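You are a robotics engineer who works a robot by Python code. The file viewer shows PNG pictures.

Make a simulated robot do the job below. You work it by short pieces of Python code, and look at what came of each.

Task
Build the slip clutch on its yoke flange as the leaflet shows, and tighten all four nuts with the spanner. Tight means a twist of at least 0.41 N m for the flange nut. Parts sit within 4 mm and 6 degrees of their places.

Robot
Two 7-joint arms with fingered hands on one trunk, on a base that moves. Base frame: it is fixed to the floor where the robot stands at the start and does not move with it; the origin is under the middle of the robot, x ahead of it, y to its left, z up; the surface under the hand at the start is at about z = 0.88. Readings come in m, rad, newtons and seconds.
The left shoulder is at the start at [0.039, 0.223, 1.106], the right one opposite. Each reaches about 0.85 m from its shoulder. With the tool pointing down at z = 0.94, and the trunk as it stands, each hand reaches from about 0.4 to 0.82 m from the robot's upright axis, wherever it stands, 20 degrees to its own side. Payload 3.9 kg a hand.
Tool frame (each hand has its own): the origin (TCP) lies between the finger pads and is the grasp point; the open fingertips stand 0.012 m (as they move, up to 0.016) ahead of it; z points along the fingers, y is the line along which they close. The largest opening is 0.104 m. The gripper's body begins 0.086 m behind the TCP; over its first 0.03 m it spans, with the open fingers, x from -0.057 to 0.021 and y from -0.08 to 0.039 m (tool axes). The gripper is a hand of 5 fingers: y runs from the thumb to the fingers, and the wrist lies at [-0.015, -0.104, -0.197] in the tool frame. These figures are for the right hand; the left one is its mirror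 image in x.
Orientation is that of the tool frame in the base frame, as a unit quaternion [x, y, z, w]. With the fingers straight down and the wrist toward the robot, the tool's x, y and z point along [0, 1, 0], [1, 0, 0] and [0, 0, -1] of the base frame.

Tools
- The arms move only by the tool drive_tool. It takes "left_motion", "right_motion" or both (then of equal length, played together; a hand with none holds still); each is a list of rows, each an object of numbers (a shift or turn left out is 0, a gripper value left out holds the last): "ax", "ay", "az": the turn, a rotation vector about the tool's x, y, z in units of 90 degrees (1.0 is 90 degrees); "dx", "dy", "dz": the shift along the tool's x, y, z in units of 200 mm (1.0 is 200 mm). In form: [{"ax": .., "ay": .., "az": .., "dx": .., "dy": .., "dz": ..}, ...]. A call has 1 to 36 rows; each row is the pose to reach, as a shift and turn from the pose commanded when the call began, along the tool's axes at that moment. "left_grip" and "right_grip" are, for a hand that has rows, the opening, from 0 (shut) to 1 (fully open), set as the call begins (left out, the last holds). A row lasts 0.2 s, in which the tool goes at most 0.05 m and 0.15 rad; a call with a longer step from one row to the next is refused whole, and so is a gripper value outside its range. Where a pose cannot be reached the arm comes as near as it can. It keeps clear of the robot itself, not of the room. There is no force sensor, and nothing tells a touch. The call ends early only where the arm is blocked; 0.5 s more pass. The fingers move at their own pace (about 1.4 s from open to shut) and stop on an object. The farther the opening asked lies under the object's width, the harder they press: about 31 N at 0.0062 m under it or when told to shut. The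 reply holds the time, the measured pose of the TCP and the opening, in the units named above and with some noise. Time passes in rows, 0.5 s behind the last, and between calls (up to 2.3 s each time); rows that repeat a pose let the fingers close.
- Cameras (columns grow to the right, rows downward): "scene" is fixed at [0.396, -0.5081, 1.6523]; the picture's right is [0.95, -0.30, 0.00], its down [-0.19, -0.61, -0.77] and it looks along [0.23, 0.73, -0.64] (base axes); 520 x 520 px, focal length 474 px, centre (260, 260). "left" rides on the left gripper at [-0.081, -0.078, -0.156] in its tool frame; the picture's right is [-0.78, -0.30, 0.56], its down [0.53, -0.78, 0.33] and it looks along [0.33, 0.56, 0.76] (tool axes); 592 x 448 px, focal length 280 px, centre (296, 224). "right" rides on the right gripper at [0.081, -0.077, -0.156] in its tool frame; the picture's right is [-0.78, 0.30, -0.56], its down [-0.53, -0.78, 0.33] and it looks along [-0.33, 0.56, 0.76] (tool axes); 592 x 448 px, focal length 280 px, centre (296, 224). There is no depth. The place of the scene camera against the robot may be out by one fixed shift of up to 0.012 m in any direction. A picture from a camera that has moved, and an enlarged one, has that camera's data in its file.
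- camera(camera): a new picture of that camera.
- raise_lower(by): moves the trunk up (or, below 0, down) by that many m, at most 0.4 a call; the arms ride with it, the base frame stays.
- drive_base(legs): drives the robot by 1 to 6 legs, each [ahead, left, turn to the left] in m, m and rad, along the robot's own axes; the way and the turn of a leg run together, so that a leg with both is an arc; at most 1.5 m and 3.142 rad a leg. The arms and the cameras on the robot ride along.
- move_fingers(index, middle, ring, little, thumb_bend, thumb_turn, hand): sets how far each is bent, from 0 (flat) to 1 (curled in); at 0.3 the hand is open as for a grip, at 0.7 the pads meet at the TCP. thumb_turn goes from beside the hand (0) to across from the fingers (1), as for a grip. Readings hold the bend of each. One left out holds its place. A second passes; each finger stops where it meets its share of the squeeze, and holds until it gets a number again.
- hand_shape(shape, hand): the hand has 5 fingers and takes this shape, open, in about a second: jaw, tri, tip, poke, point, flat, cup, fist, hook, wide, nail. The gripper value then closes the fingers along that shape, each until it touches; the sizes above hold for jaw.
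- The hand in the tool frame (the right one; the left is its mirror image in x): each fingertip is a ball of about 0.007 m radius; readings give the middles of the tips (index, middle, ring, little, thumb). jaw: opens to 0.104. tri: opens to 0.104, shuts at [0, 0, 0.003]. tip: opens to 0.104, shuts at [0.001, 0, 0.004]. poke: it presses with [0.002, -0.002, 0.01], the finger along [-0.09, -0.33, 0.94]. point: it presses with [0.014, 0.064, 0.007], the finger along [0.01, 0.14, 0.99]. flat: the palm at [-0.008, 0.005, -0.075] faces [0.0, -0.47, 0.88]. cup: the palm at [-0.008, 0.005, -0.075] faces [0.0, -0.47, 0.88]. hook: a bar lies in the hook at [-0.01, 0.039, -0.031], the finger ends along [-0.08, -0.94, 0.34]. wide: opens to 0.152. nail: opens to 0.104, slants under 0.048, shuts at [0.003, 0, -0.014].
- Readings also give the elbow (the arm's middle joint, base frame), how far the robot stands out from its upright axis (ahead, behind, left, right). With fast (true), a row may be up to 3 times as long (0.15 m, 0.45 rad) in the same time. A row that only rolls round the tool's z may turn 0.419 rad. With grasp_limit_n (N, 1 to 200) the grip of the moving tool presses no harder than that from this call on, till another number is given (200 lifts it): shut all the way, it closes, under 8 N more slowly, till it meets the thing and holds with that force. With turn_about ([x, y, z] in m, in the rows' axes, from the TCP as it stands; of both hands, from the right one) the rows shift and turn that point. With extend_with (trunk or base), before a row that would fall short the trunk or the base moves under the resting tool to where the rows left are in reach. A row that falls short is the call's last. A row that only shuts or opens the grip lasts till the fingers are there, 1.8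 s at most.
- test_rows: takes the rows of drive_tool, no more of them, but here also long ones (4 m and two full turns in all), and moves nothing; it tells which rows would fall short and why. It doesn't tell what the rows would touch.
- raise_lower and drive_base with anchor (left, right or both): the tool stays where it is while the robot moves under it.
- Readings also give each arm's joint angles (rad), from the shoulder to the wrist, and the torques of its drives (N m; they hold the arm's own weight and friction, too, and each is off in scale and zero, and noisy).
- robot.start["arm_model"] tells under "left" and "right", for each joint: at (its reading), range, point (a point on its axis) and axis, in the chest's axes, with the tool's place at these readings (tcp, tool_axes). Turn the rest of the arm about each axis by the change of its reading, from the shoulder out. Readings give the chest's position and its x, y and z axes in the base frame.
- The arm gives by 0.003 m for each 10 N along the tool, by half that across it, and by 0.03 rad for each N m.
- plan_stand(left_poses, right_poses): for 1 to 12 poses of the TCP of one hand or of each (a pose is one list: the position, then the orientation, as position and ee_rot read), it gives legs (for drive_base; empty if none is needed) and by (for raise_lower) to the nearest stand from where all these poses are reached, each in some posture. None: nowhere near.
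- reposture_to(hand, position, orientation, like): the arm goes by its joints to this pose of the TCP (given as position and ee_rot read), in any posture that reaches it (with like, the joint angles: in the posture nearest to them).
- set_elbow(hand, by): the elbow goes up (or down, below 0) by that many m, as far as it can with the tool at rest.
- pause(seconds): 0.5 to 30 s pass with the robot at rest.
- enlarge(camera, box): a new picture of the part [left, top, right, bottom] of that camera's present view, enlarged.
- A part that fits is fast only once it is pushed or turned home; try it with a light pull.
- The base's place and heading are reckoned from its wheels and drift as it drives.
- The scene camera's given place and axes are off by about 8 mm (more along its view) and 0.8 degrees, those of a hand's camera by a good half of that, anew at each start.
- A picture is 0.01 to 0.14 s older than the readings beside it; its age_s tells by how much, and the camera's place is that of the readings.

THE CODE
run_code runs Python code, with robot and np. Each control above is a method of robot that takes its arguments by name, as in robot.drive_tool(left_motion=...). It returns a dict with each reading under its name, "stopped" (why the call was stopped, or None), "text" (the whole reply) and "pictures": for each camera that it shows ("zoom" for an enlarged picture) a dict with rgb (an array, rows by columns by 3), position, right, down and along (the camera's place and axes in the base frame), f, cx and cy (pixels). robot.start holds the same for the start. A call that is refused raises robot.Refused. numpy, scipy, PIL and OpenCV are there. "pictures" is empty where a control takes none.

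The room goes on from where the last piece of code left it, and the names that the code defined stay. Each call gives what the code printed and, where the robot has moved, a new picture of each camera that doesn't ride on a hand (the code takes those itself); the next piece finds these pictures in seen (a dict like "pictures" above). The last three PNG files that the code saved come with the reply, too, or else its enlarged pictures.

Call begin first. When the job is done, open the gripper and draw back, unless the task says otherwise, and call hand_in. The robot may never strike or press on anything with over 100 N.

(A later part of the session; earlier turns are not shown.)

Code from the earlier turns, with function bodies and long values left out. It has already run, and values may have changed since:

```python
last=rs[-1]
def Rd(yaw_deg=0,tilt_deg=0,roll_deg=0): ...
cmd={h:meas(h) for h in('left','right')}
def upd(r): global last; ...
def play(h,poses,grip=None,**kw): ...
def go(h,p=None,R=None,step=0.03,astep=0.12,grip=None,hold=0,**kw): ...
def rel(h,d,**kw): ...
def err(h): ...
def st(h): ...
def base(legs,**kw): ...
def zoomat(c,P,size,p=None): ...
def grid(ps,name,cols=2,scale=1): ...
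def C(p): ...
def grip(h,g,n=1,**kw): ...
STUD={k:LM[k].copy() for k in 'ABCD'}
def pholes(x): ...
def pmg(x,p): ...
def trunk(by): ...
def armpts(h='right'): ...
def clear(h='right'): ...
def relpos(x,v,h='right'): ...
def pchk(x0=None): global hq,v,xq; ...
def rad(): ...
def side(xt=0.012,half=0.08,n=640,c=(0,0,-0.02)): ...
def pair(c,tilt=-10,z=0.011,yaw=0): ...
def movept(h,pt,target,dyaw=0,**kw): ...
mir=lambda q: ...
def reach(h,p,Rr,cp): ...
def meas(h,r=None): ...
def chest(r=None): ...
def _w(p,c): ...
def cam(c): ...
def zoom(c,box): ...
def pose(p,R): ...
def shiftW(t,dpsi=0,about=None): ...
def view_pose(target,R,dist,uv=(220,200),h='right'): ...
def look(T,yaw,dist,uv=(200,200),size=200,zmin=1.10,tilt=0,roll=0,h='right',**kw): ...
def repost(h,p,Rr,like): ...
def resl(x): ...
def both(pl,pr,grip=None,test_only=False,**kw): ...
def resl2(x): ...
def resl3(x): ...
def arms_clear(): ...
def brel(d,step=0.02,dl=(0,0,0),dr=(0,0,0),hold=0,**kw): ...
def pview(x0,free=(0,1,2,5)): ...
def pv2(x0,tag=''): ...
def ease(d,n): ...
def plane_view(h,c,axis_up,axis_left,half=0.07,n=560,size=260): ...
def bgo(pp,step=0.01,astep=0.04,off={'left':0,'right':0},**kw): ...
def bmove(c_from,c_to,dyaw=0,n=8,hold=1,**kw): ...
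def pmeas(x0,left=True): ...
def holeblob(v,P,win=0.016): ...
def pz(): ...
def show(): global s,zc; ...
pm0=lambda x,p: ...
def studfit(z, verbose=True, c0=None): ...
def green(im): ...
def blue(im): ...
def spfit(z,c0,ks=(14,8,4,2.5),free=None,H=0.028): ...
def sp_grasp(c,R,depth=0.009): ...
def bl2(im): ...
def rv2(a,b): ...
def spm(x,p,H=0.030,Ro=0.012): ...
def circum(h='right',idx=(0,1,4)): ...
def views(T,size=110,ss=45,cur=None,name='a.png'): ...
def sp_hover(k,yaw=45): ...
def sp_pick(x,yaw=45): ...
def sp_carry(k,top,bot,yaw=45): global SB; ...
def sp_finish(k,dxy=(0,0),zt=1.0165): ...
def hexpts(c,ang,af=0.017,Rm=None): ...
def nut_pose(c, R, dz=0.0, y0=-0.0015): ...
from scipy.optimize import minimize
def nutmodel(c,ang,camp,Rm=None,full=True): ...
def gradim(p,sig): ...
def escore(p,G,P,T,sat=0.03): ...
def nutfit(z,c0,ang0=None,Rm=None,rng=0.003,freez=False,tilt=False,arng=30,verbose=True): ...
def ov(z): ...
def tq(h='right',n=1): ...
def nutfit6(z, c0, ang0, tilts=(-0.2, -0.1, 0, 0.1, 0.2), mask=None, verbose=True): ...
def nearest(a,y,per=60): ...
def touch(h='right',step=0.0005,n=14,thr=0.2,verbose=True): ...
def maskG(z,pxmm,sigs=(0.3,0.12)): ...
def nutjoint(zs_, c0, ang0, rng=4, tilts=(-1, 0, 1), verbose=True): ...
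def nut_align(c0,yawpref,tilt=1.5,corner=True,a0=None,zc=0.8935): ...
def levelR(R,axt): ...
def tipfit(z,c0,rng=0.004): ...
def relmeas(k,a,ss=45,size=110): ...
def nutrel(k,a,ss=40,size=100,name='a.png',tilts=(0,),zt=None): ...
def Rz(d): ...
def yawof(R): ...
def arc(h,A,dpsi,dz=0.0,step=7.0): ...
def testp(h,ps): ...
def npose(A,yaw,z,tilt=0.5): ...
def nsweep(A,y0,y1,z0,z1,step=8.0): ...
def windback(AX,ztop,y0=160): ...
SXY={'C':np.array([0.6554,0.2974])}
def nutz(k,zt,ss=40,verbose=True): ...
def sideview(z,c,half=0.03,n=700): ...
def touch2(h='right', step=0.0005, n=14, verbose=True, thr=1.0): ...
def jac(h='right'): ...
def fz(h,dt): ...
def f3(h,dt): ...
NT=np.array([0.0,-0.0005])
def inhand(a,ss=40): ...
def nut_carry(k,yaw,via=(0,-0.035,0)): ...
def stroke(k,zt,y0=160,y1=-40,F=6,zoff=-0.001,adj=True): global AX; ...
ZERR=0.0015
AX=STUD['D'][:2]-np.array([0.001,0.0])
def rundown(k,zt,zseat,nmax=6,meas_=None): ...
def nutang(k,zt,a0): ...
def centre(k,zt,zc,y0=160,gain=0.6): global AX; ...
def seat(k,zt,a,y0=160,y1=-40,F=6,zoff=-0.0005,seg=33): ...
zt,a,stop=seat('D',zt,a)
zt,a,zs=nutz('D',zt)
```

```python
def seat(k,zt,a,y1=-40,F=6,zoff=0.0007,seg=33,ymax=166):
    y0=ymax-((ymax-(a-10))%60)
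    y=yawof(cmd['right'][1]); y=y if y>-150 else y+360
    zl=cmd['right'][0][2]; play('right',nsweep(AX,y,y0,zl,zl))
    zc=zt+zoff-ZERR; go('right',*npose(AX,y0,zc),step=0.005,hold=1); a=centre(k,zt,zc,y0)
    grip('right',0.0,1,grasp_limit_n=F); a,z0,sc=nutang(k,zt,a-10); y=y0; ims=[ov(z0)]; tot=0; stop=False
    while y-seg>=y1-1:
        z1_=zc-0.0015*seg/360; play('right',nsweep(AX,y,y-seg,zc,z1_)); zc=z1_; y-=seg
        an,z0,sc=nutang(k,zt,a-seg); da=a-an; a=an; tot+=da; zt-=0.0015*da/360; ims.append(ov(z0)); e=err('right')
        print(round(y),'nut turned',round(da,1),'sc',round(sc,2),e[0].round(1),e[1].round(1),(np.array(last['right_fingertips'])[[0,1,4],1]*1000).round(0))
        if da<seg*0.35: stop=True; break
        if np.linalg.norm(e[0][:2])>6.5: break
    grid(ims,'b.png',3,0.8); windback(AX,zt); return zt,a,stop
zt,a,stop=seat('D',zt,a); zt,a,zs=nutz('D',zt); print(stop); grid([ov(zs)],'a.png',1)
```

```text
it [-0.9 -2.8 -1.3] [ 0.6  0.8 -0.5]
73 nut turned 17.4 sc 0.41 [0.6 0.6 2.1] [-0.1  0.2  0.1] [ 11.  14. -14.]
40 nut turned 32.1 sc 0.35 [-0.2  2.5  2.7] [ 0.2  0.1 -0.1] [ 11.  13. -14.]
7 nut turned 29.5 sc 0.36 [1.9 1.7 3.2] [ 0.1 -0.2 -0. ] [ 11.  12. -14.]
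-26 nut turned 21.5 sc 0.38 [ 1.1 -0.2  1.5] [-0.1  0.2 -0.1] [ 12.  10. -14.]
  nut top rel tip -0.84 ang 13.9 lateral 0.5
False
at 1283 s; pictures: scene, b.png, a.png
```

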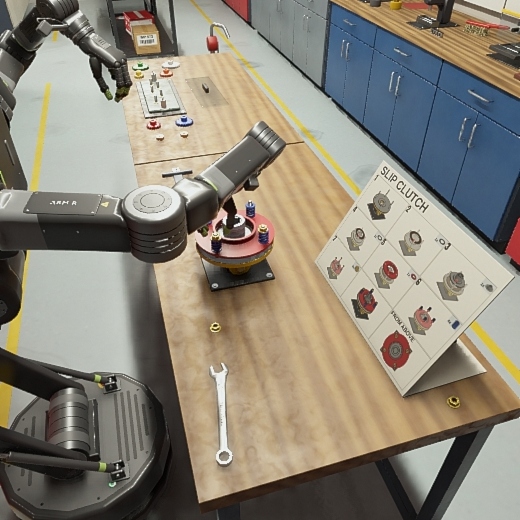

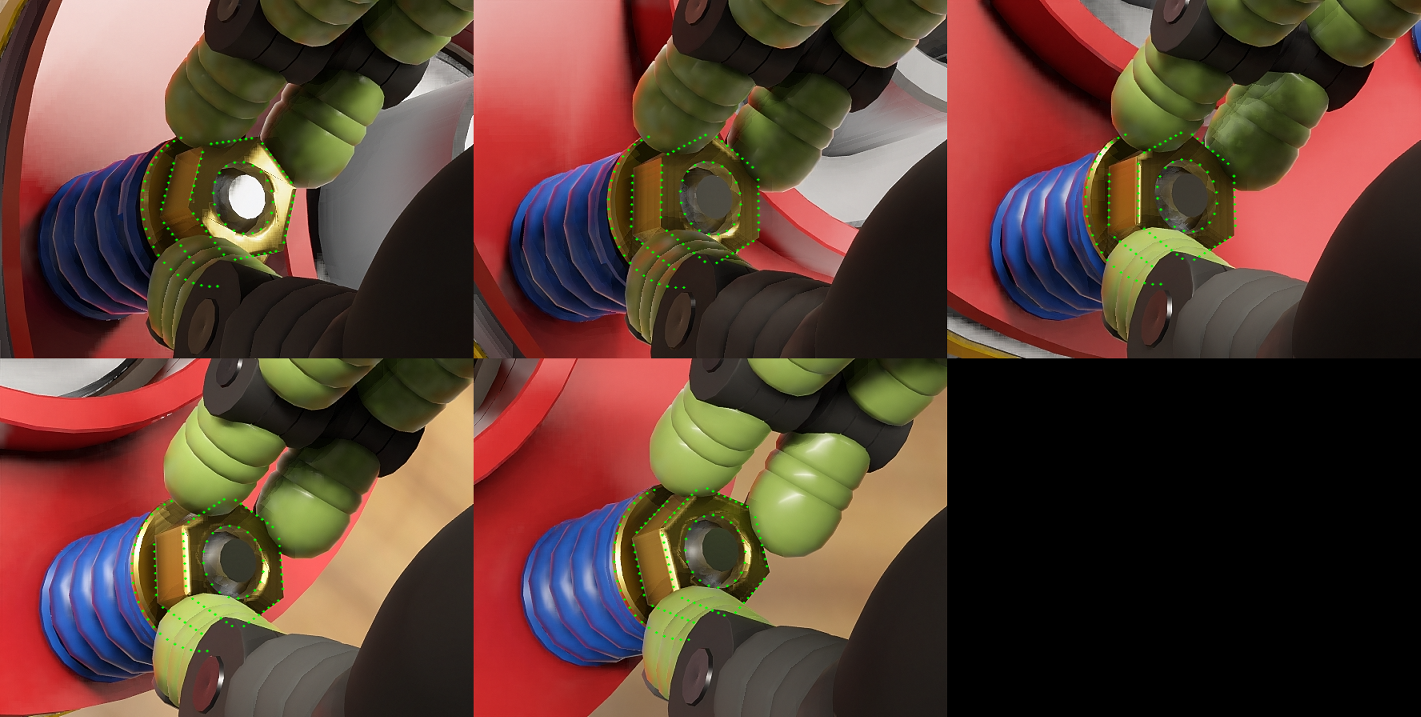

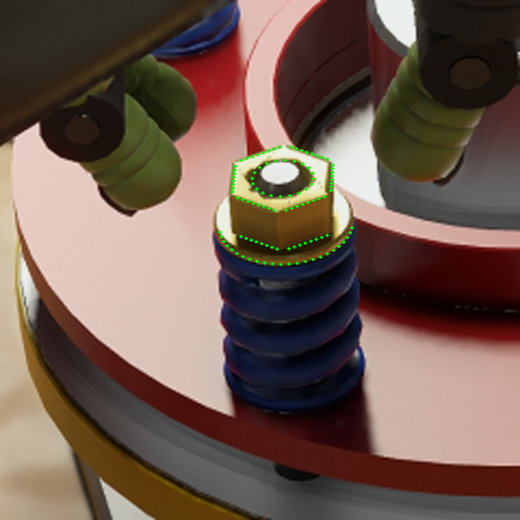

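```python
zt,a,stop=seat('D',zt,a,zoff=0.0003,F=7,seg=25); zt,a,zs=nutz('D',zt); print(stop); grid([ov(zs)],'a.png',1)
```

```text
it [ 1.5  0.4 -0.6] [2.4 0.4 0.6]
99 nut turned -0.4 sc 0.28 [-0.3  0.8  2.8] [-0.2  0.1 -0.1] [ 8. 12. -9.]
  nut top rel tip -0.84 ang 13.0 lateral 0.4
True
at 1293 s; pictures: scene, b.png, a.png
```

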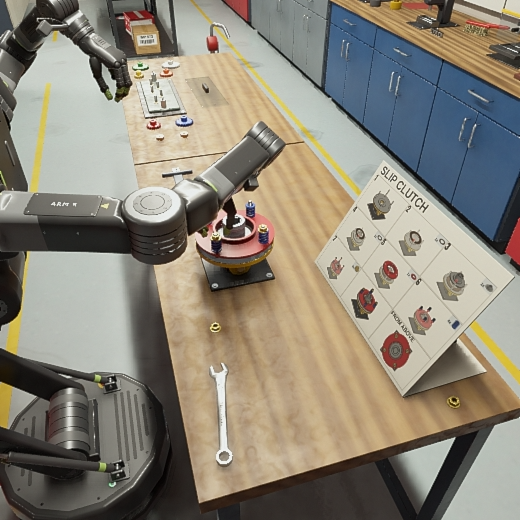

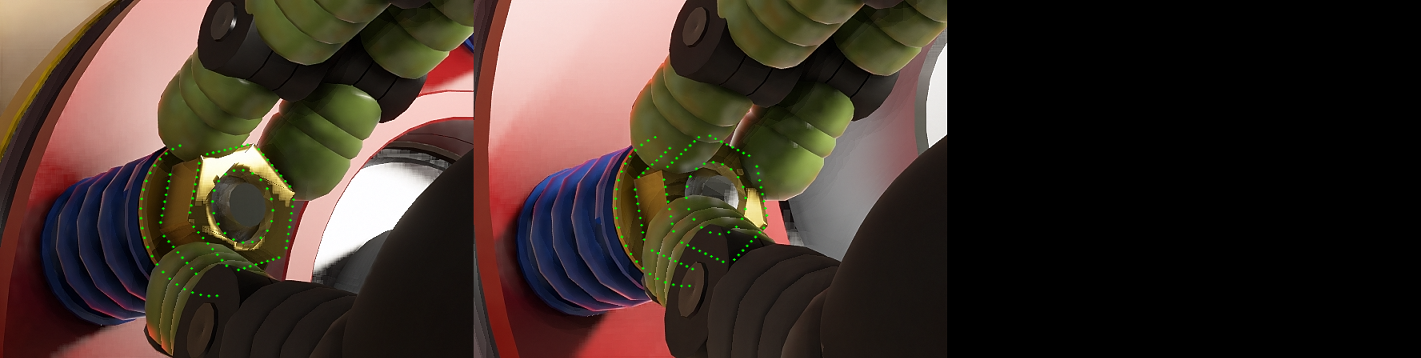

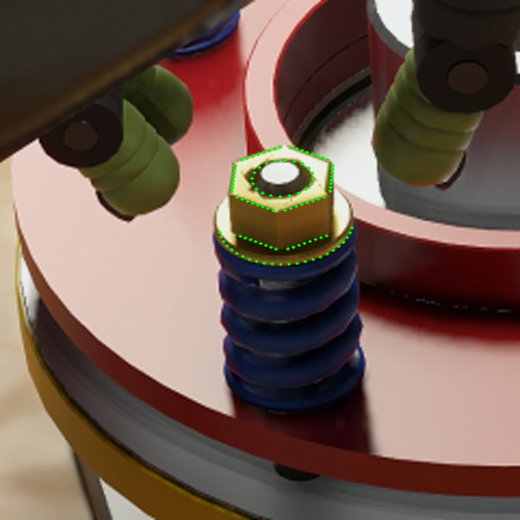

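```python
play('right',nsweep(AX,160,45,1.04,1.085))
go('right',[0.52,0.10,1.085],Rd(45))
base([[0,0.11,0]]); st('right')
n1=np.array([0.5028,0.1616,0.8915])
go('right',[0.5028,0.15,1.0],Rd(30,1.5),grip=0.3); go('right',[0.5028,0.1616,0.918],Rd(30,1.5),hold=3); st('right')
z0=zoomat('right',n1,100); c,a,_=nutfit(z0,n1,None,rng=0.006); zs=zoomat('scene',n1,60)
grid([ov(z0),zs],'a.png',2,1.2)
```

```text
base [ 0.0897  0.5238 -0.011 ]
right p [0.521  0.2143 1.0835] err mm [0. 0. 0.] deg [0. 0. 0.] w 0.0313 q [ 1.66  1.34 -1.54  1.9   1.78 -1.05 -0.26] t 1301.1
right p [0.5033 0.1646 0.9159] err mm [ 0.5  3.  -2.1] deg [ 0.11  0.12 -0.16] w 0.0313 q [ 1.33  1.41 -1.7   1.89  1.43 -0.61 -0.03] t 1304.2
nut [0.5039 0.1592 0.8915] ang 19.8 score 0.71 axis [0. 0. 1.]
at 1304 s; pictures: scene, a.png
```

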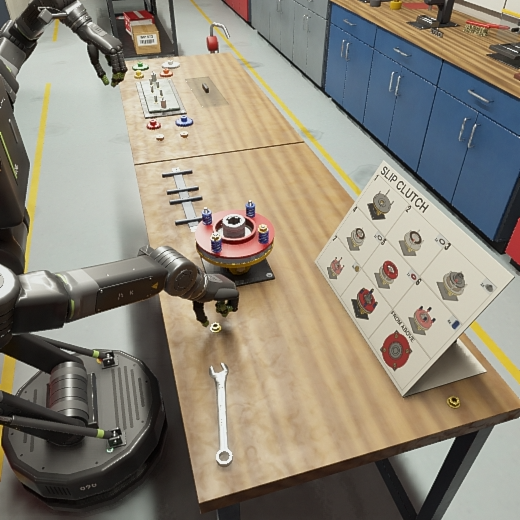

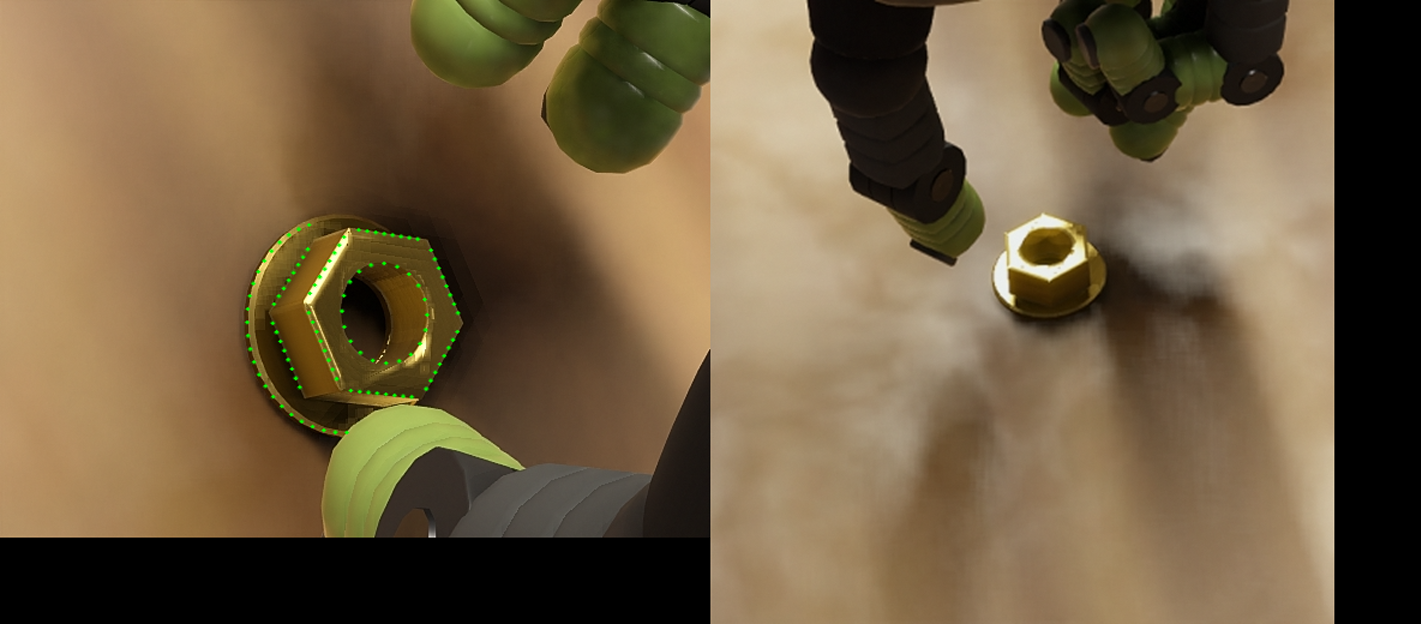

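```python
cmd['right']=(cmd['right'][0]+[0.0004,0.002,-0.0012],cmd['right'][1])
def nut_pick(c0,yawpref):
    c,a,it,z0=nut_align(c0,yawpref,zc=0.8955)
    if np.abs(it[:2]-NT).max()>0.001:
        rel('right',cmd['right'][1]@np.r_[(it[:2]-NT)*0.7,0]*[1,1,0],hold=2)
        z0=zoomat('right',c,100); c,a,_=nutfit(z0,c,a,arng=8); p,Rr=meas('right'); it=Rr.T@(c-p); print('in tool',(it*1000).round(1))
    ok=touch2(n=16,thr=1.3,verbose=False); print('touch',ok,cmd['right'][0],meas('right')[0])
    if not ok: return None
    grip('right',0.0,1,grasp_limit_n=5); grip('right',0.0,3); st('right'); print(np.array(last['right_fingertips'])[[0,1,4]].tolist())
    rel('right',[0,0,0.012],step=0.004,hold=2)
    cs,a,Rn,z1,zs1=inhand(a)
    upd(robot.pause(seconds=3))
    cs,a,Rn,z2,zs2=inhand(a)
    grid([ov(z1),ov(zs1),ov(z2),ov(zs2)],'a.png',2,1.2)
    return cs,a,Rn
cs,a,Rn=nut_pick(c,20)
```

```text
nut [0.5039 0.1591 0.8915] ang 19.9 score 0.7 axis [0. 0. 1.]
in tool [-5.1 -1.5 24.4]
nut [0.505  0.1603 0.8915] ang 20.3 score 0.65 axis [0. 0. 1.]
yaw 19.895490429415883 in tool [3.2 1.1 5.3]
nut [0.5028 0.159  0.8915] ang 21.1 score 0.63 axis [0. 0. 1.]
in tool [ 0.6 -1.3  7. ]
touch True [0.5047 0.1608 0.8885] [0.5042 0.1576 0.8925]
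right p [0.5044 0.158  0.8927] err mm [-0.3 -2.8  4.2] deg [ 0.29 -0.13  0.05] w 0.0092 q [ 1.31  1.39 -1.76  1.9   1.15 -0.55  0.35] t 1317.7
[[0.0095, 0.0131, 0.0041], [-0.0096, 0.0085, 0.0022], [-0.0002, -0.0136, 0.0029]]
ang 13.8 axis [ 0.033 -0.031  0.999] cs [[0.5022, 0.1606, 0.9014], [0.5015, 0.1579, 0.9014]] [(np.float64(0.307), 0.033, -0.031), (np.float64(0.305), -0.028, -0.039), (np.float64(0.305), -0.035, -0.034)]
in tool [ 3.5 -0.8  1. ] [[0.0102, 0.0133, 0.0036], [-0.0089, 0.0081, 0.0029], [-0.0002, -0.0136, 0.0029]]
ang 11.6 axis [0.008 0.019 1.   ] cs [[0.5021, 0.161, 0.9012], [0.5017, 0.1628, 0.9012]] [(np.float64(0.336), 0.008, 0.019), (np.float64(0.321), 0.001, -0.048), (np.float64(0.321), -0.002, -0.046)]
in tool [ 3.8 -0.9  1. ] [[0.0102, 0.0133, 0.0036], [-0.0089, 0.0081, 0.0029], [-0.0002, -0.0136, 0.0029]]
at 1322 s; pictures: scene, a.png
```

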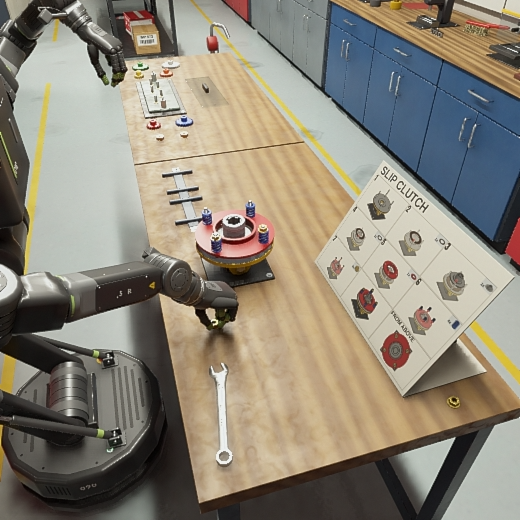

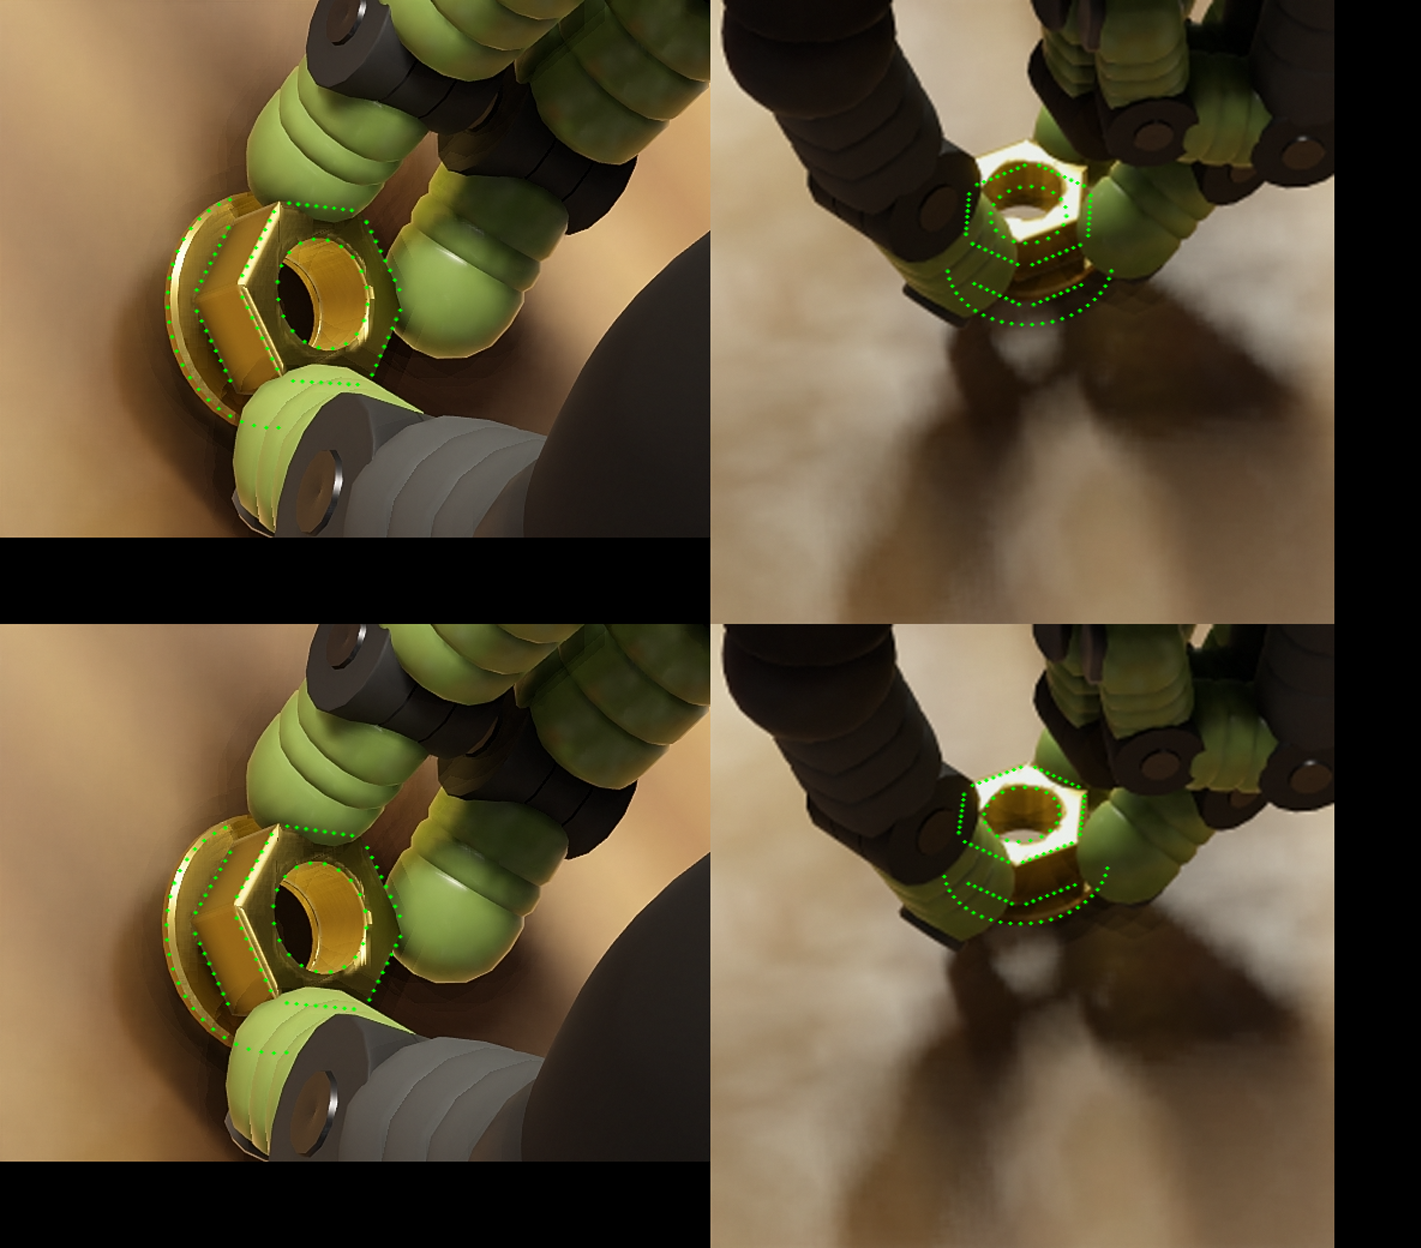

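```python
p,Rr=meas('right'); NTOOL=np.array([0.0047,-0.0008,0.0007]); AXT=Rr.T@np.array([0.01,-0.005,1]); a_rel=a-yawof(Rr)
cmd['right']=(cmd['right'][0]+[0,-0.002,0.002],cmd['right'][1])
a=nut_carry('A',45,via=(0,0,0.01))
d,a,Rn=relmeas('A',a)
```

```text
right p [0.5509 0.4048 1.0611] err mm [ 0.5 -2.4 -1.1] deg [ 0.22  0.08 -0.03] w 0.0101 q [ 1.58  0.86 -1.52  1.94  1.39 -1.02  0.35] t 1328.0
ang 36.7 axis [0.016 0.005 1.   ] cs [[0.5456, 0.4073, 1.0604], [0.5453, 0.4069, 1.0604]] [(np.float64(0.377), 0.016, 0.005)]
tips [(array([0.5441, 0.4101, 1.0305]), np.float64(0.4053590042110594)), (array([0.5472, 0.4096, 1.0305]), np.float64(0.7454116152980412))]
wrist rel [ 1.5 -2.8 29.9] scene rel [-1.9 -2.6 29.9] tri rel [-0.8 -3.  31. ] S [0.5462 0.4103 1.0293]
at 1328 s; pictures: scene, a.png
```

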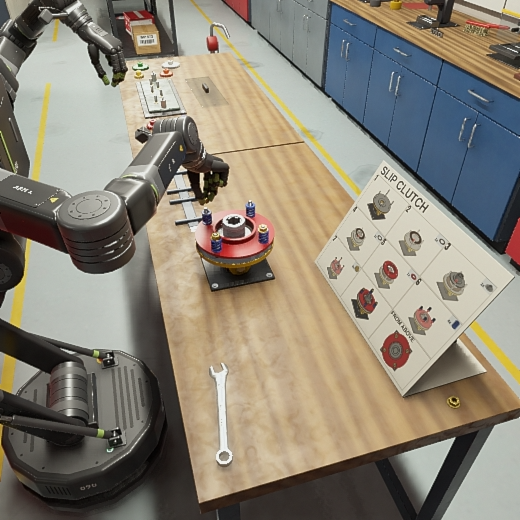

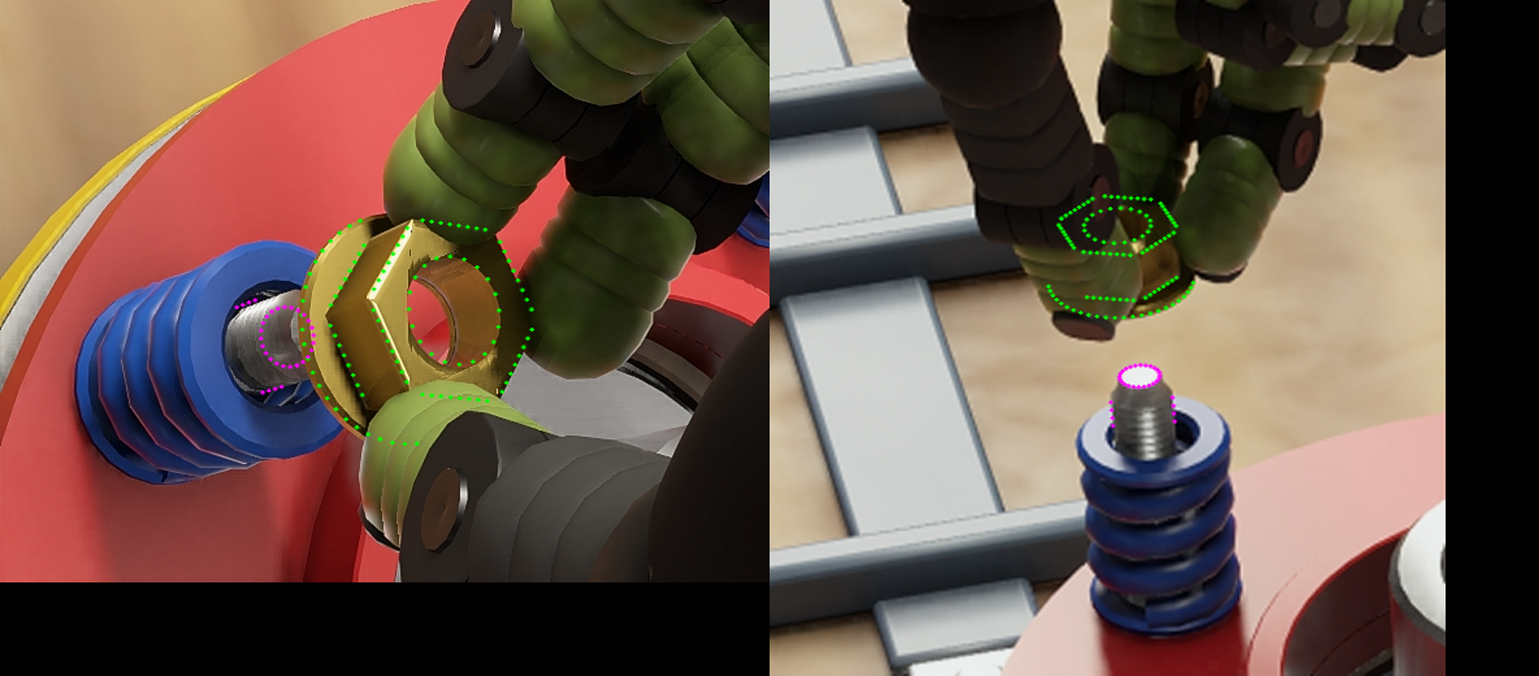

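```python
SXY['A']=np.array([0.5472,0.4092])
rel('right',[0.0019,0.0028,0.003],hold=3)
d,a,Rn=relmeas('A',a)
```

```text
ang 37.3 axis [0.014 0.015 1.   ] cs [[0.5488, 0.4088, 1.0627], [0.5479, 0.4109, 1.0627]] [(np.float64(0.373), 0.014, 0.015)]
tips [(array([0.5478, 0.4089, 1.0305]), np.float64(0.5782318614819597)), (array([0.5472, 0.4096, 1.0305]), np.float64(0.7292882841217396))]
wrist rel [ 1.  -0.  32.2] scene rel [ 0.7  1.3 32.2] tri rel [ 0.4 -0.  33. ] S [0.5472 0.4088 1.0311]
at 1329 s; pictures: scene, a.png
```

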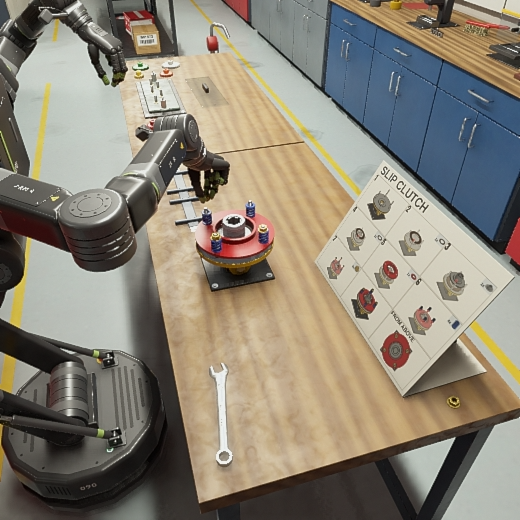

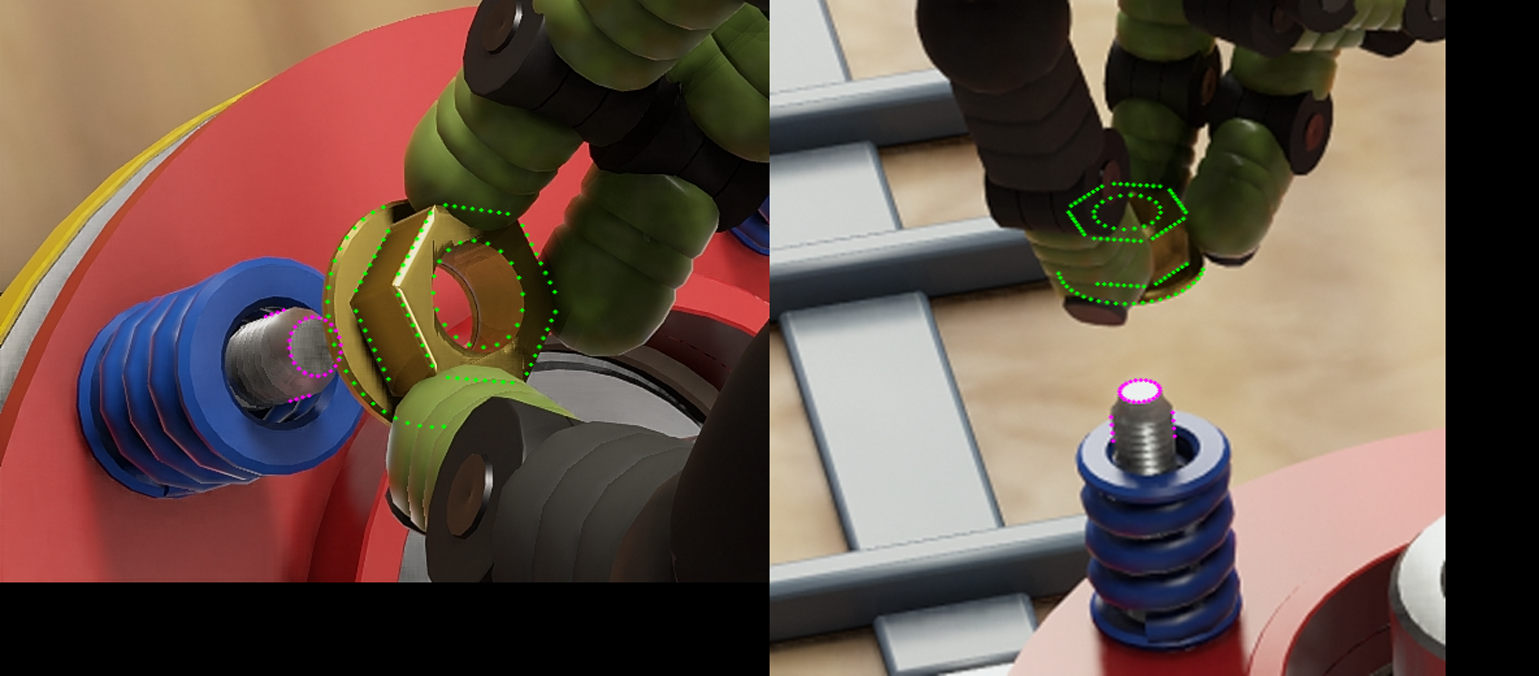

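```python
rel('right',[0,0,-0.0215],step=0.004,hold=2); st('right')
d,a,Rn=nutrel('A',a,name='b.png',zt=STUD['A'][2]+0.0115)
touch2(n=14,step=0.0006,thr=1.5)
d,a,Rn=nutrel('A',a,zt=STUD['A'][2]+0.0065)
```

```text
right p [0.5516 0.4078 1.0428] err mm [-0.7 -2.2 -0.9] deg [ 0.22  0.08 -0.03] w 0.0108 q [ 1.58  0.85 -1.58  1.94  1.36 -0.96  0.36] t 1330.6
ang 37.5 axis [ 0.008 -0.007  1.   ] cs [[0.5495, 0.4109, 1.042], [0.5461, 0.4109, 1.042]] [(np.float64(0.347), 0.008, -0.007)]
nut rel stud tip [-0.1  1.4 12.6]
1.0431 1.0428 [13.91  1.09  7.87 -1.19  0.09  0.6   0.19] -0.2
1.0425 1.0429 [13.85  0.9   7.76 -0.89  0.09  0.6   0.17] 0.1
1.0419 1.0414 [13.44  1.25  7.7  -1.15  0.04  0.68  0.14] -0.1
1.0413 1.0412 [13.41  1.44  7.78 -0.69  0.01  0.54  0.2 ] 0.3
1.0407 1.0404 [13.43  1.35  7.48 -1.11  0.06  0.69  0.15] 0.0
1.0401 1.0396 [13.55  0.42  7.74 -1.13  0.11  0.66  0.14] -0.1
1.0395 1.0395 [13.96  0.62  7.77 -0.88  0.07  0.59  0.19] 0.0
1.0389 1.0396 [13.94  0.93  7.92 -1.    0.1   0.6   0.2 ] -0.2
1.0383 1.0392 [13.52  1.32  7.81 -0.83  0.03  0.7   0.21] -0.4
1.0377 1.0391 [13.84  1.06  7.82 -1.03  0.1   0.57  0.19] 0.1
1.0371 1.0382 [13.47  0.92  7.76 -1.13  0.08  0.65  0.18] -0.1
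1.0365 1.037 [12.98  0.06  7.57 -1.09  0.08  0.84  0.26] -0.7
1.0359 1.037 [13.37  0.13  7.52 -0.76  0.18  0.76  0.21] -0.3
1.0353 1.0367 [12.1  -0.26  6.88 -1.06  0.12  0.76  0.22] 0.7
ang 36.2 axis [ 0.02  -0.011  1.   ] cs [[0.5476, 0.4092, 1.037], [0.547, 0.4082, 1.037]] [(np.float64(0.361), 0.02, -0.011)]
nut rel stud tip [ 0.3 -0.2  6.2]
at 1338 s; pictures: scene, b.png, a.png
```

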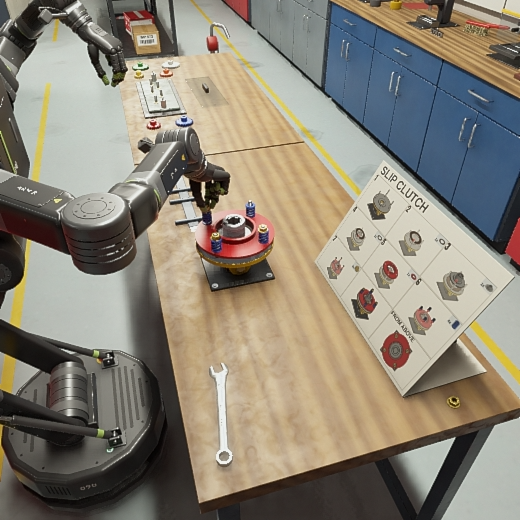

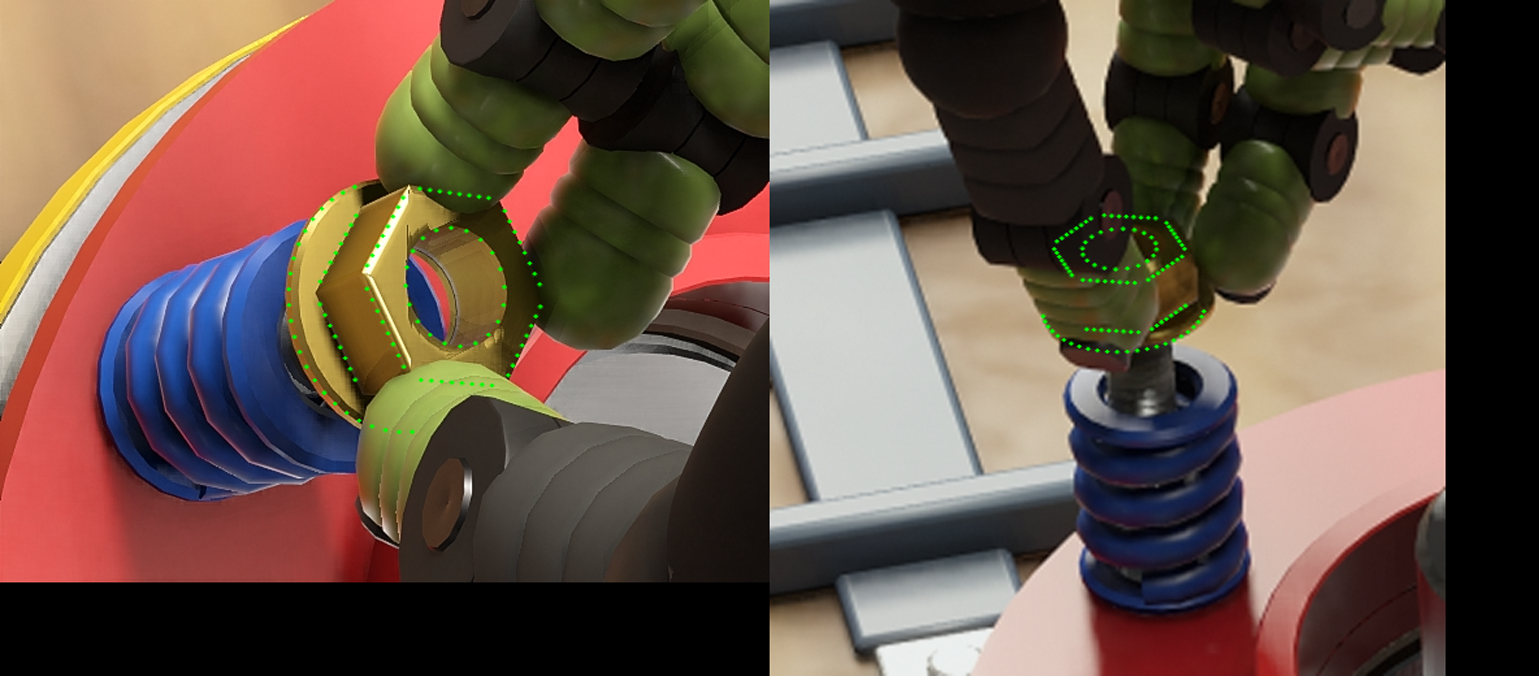

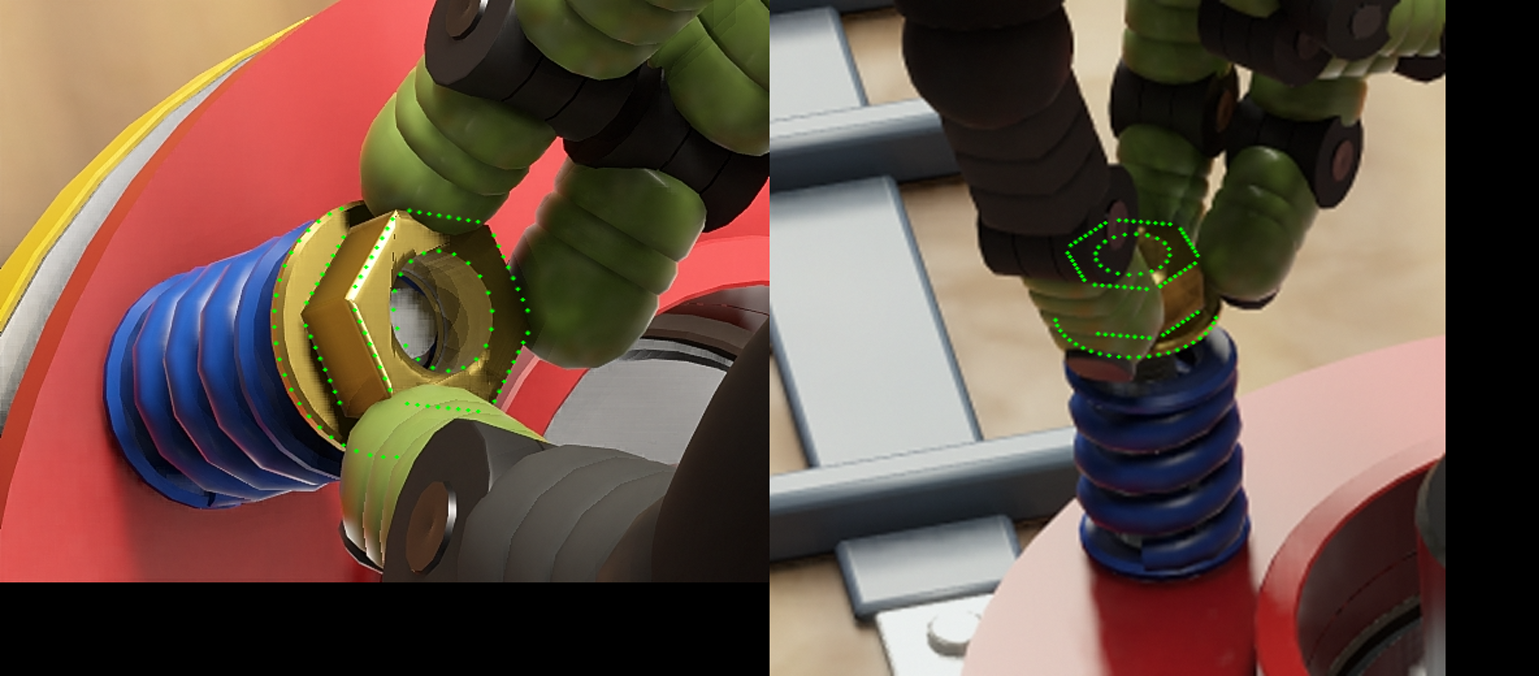

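```python
def nut_start(k,a,tool_xy,total=100):
    global AX
    AX=cmd['right'][0][:2]+(cmd['right'][1]@np.r_[tool_xy,0])[:2]; print(AX,STUD[k])
    ps=arc('right',AX,-total/2,-0.0007); play('right',ps+[ps[-1]]); st('right'); print(np.array(last['right_fingertips'])[[0,1,4]].tolist())
    d,a,Rn=nutrel(k,a-total/2,zt=STUD[k][2]+0.006,name='b.png')
    ps=arc('right',AX,-total/2,-0.0003); play('right',ps+[ps[-1]]); st('right'); print(np.array(last['right_fingertips'])[[0,1,4]].tolist(),clear())
    d,a,Rn=nutrel(k,a-total/2,zt=STUD[k][2]+0.006,name=None); t0=tq()
    rel('right',[0,0,0.002],step=0.001,hold=2); print('Fz',fz('right',tq()-t0))
    d,a,Rn=nutrel(k,a,zt=STUD[k][2]+0.006)
    rel('right',[0,0,-0.0015],step=0.001,hold=1)
    return a
a=nut_start('A',a,[0.0036,-0.0008])
```

```text
[0.5491 0.412 ] [0.5472 0.4093 1.0305]
right p [0.5489 0.4064 1.0364] err mm [-0.7 -1.9  1.8] deg [ 0.34 -0.23  0.06] w 0.0101 q [ 1.61  0.69 -1.62  2.06  0.95 -1.47  1.49] t 1339.8
[[0.0092, 0.0117, 0.0032], [-0.0091, 0.0077, 0.0032], [-0.001, -0.0142, 0.003]]
ang -11.8 axis [-0.002 -0.012  1.   ] cs [[0.5467, 0.4092, 1.0365], [0.5469, 0.4099, 1.0365]] [(np.float64(0.251), -0.002, -0.012)]
nut rel stud tip [-0.5  0.1  6.3]
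right p [0.5456 0.4068 1.0354] err mm [-1.  -2.5  1.1] deg [-0.14 -0.28 -0.08] w 0.0106 q [ 1.72  0.4  -1.76  1.83  1.22 -1.86  2.33] t 1342.1
[[0.0106, 0.0118, 0.0037], [-0.0096, 0.0074, 0.0021], [-0.0001, -0.0141, 0.0036]] 0.22624820478130042
ang -62.3 axis [0.008 0.023 1.   ] cs [[0.548, 0.4098, 1.0365], [0.5493, 0.4061, 1.0365]] [(np.float64(0.273), 0.008, 0.023)]
nut rel stud tip [ 1.6 -0.6  4.5]
Fz -3.4163504943699046
ang -61.1 axis [ 0.041 -0.003  0.999] cs [[0.5477, 0.4083, 1.0365], [0.5489, 0.406, 1.0365]] [(np.float64(0.234), 0.041, -0.003)]
nut rel stud tip [ 1.2 -1.7  5.1]
at 1344 s; pictures: scene, b.png, a.png
```

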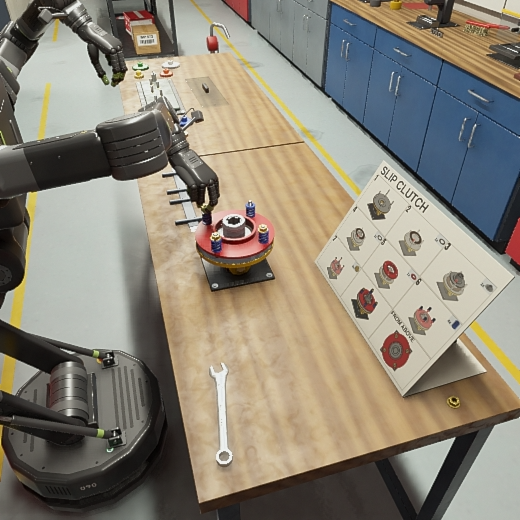

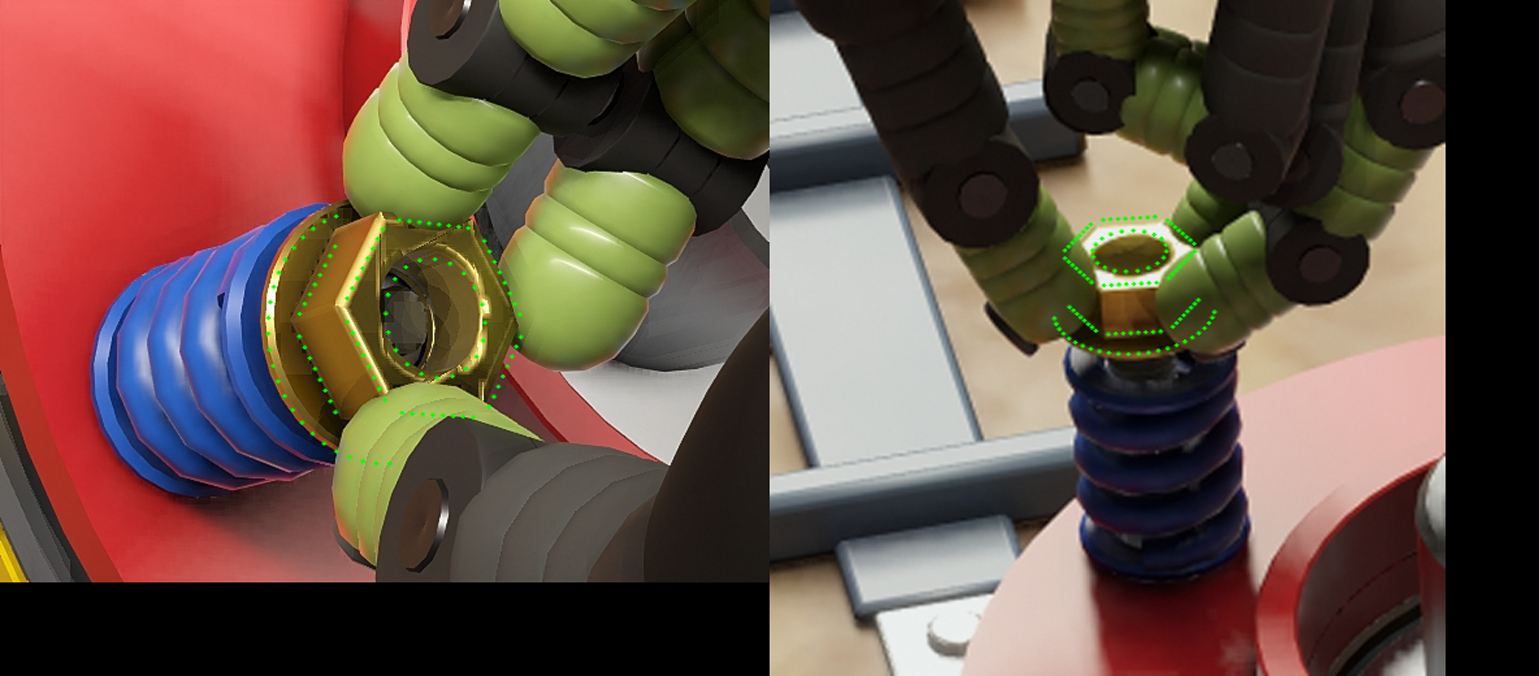

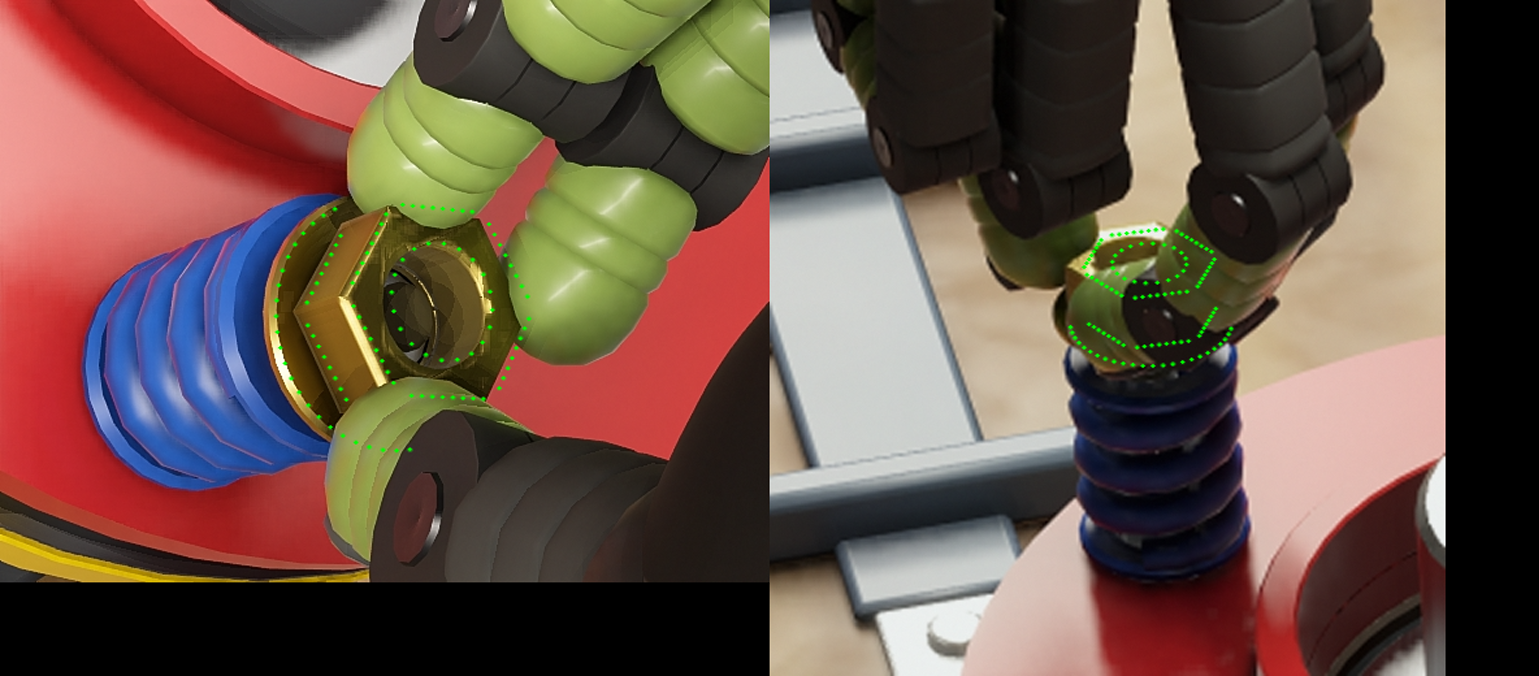

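```python
ZERR=0.0003
AX=STUD['A'][:2]-np.array([-0.0008,-0.0022]); zt=STUD['A'][2]+0.0056
windback(AX,zt); st('right'); zt,a,zs=nutz('A',zt)
zt=rundown('A',zt,STUD['A'][2]-0.0008,3)
```

```text
right p [0.5483 0.4093 1.0443] err mm [ 0.2 -1.8 -1.5] deg [0.05 0.24 0.05] w 0.0312 q [ 1.6   0.38 -1.63  1.12  2.19 -1.83 -1.99] t 1352.3
  nut top rel tip 5.3 ang 57.4 lateral 0.3
stroke it [-0.  -0.6 -2. ] e [-0.2 -1.8 -0.7] [ 0.3 -0.9 -0.4] f [ 12.  13. -14.] [ 11.  14. -14.] t 1360.1 clear 0.227
  nut top rel tip 4.54 ang 41.0 lateral 0.0
stroke it [-0.3 -0.9 -2.5] e [-0.1 -0.3 -1.2] [-0.5 -1.4 -0.2] f [ 12.  14. -15.] [ 12.  12. -14.] t 1376.1 clear 0.226
  nut top rel tip 3.8 ang 43.8 lateral 0.0
stroke it [-1.9  0.6 -2.3] e [-0.3 -2.7 -0.4] [ 1.5 -1.1  0.8] f [ 10.  12. -17.] [ 10.  14. -14.] t 1393.0 clear 0.225
  nut top rel tip 3.05 ang 41.4 lateral 0.0
at 1402 s; pictures: scene, a.png
```

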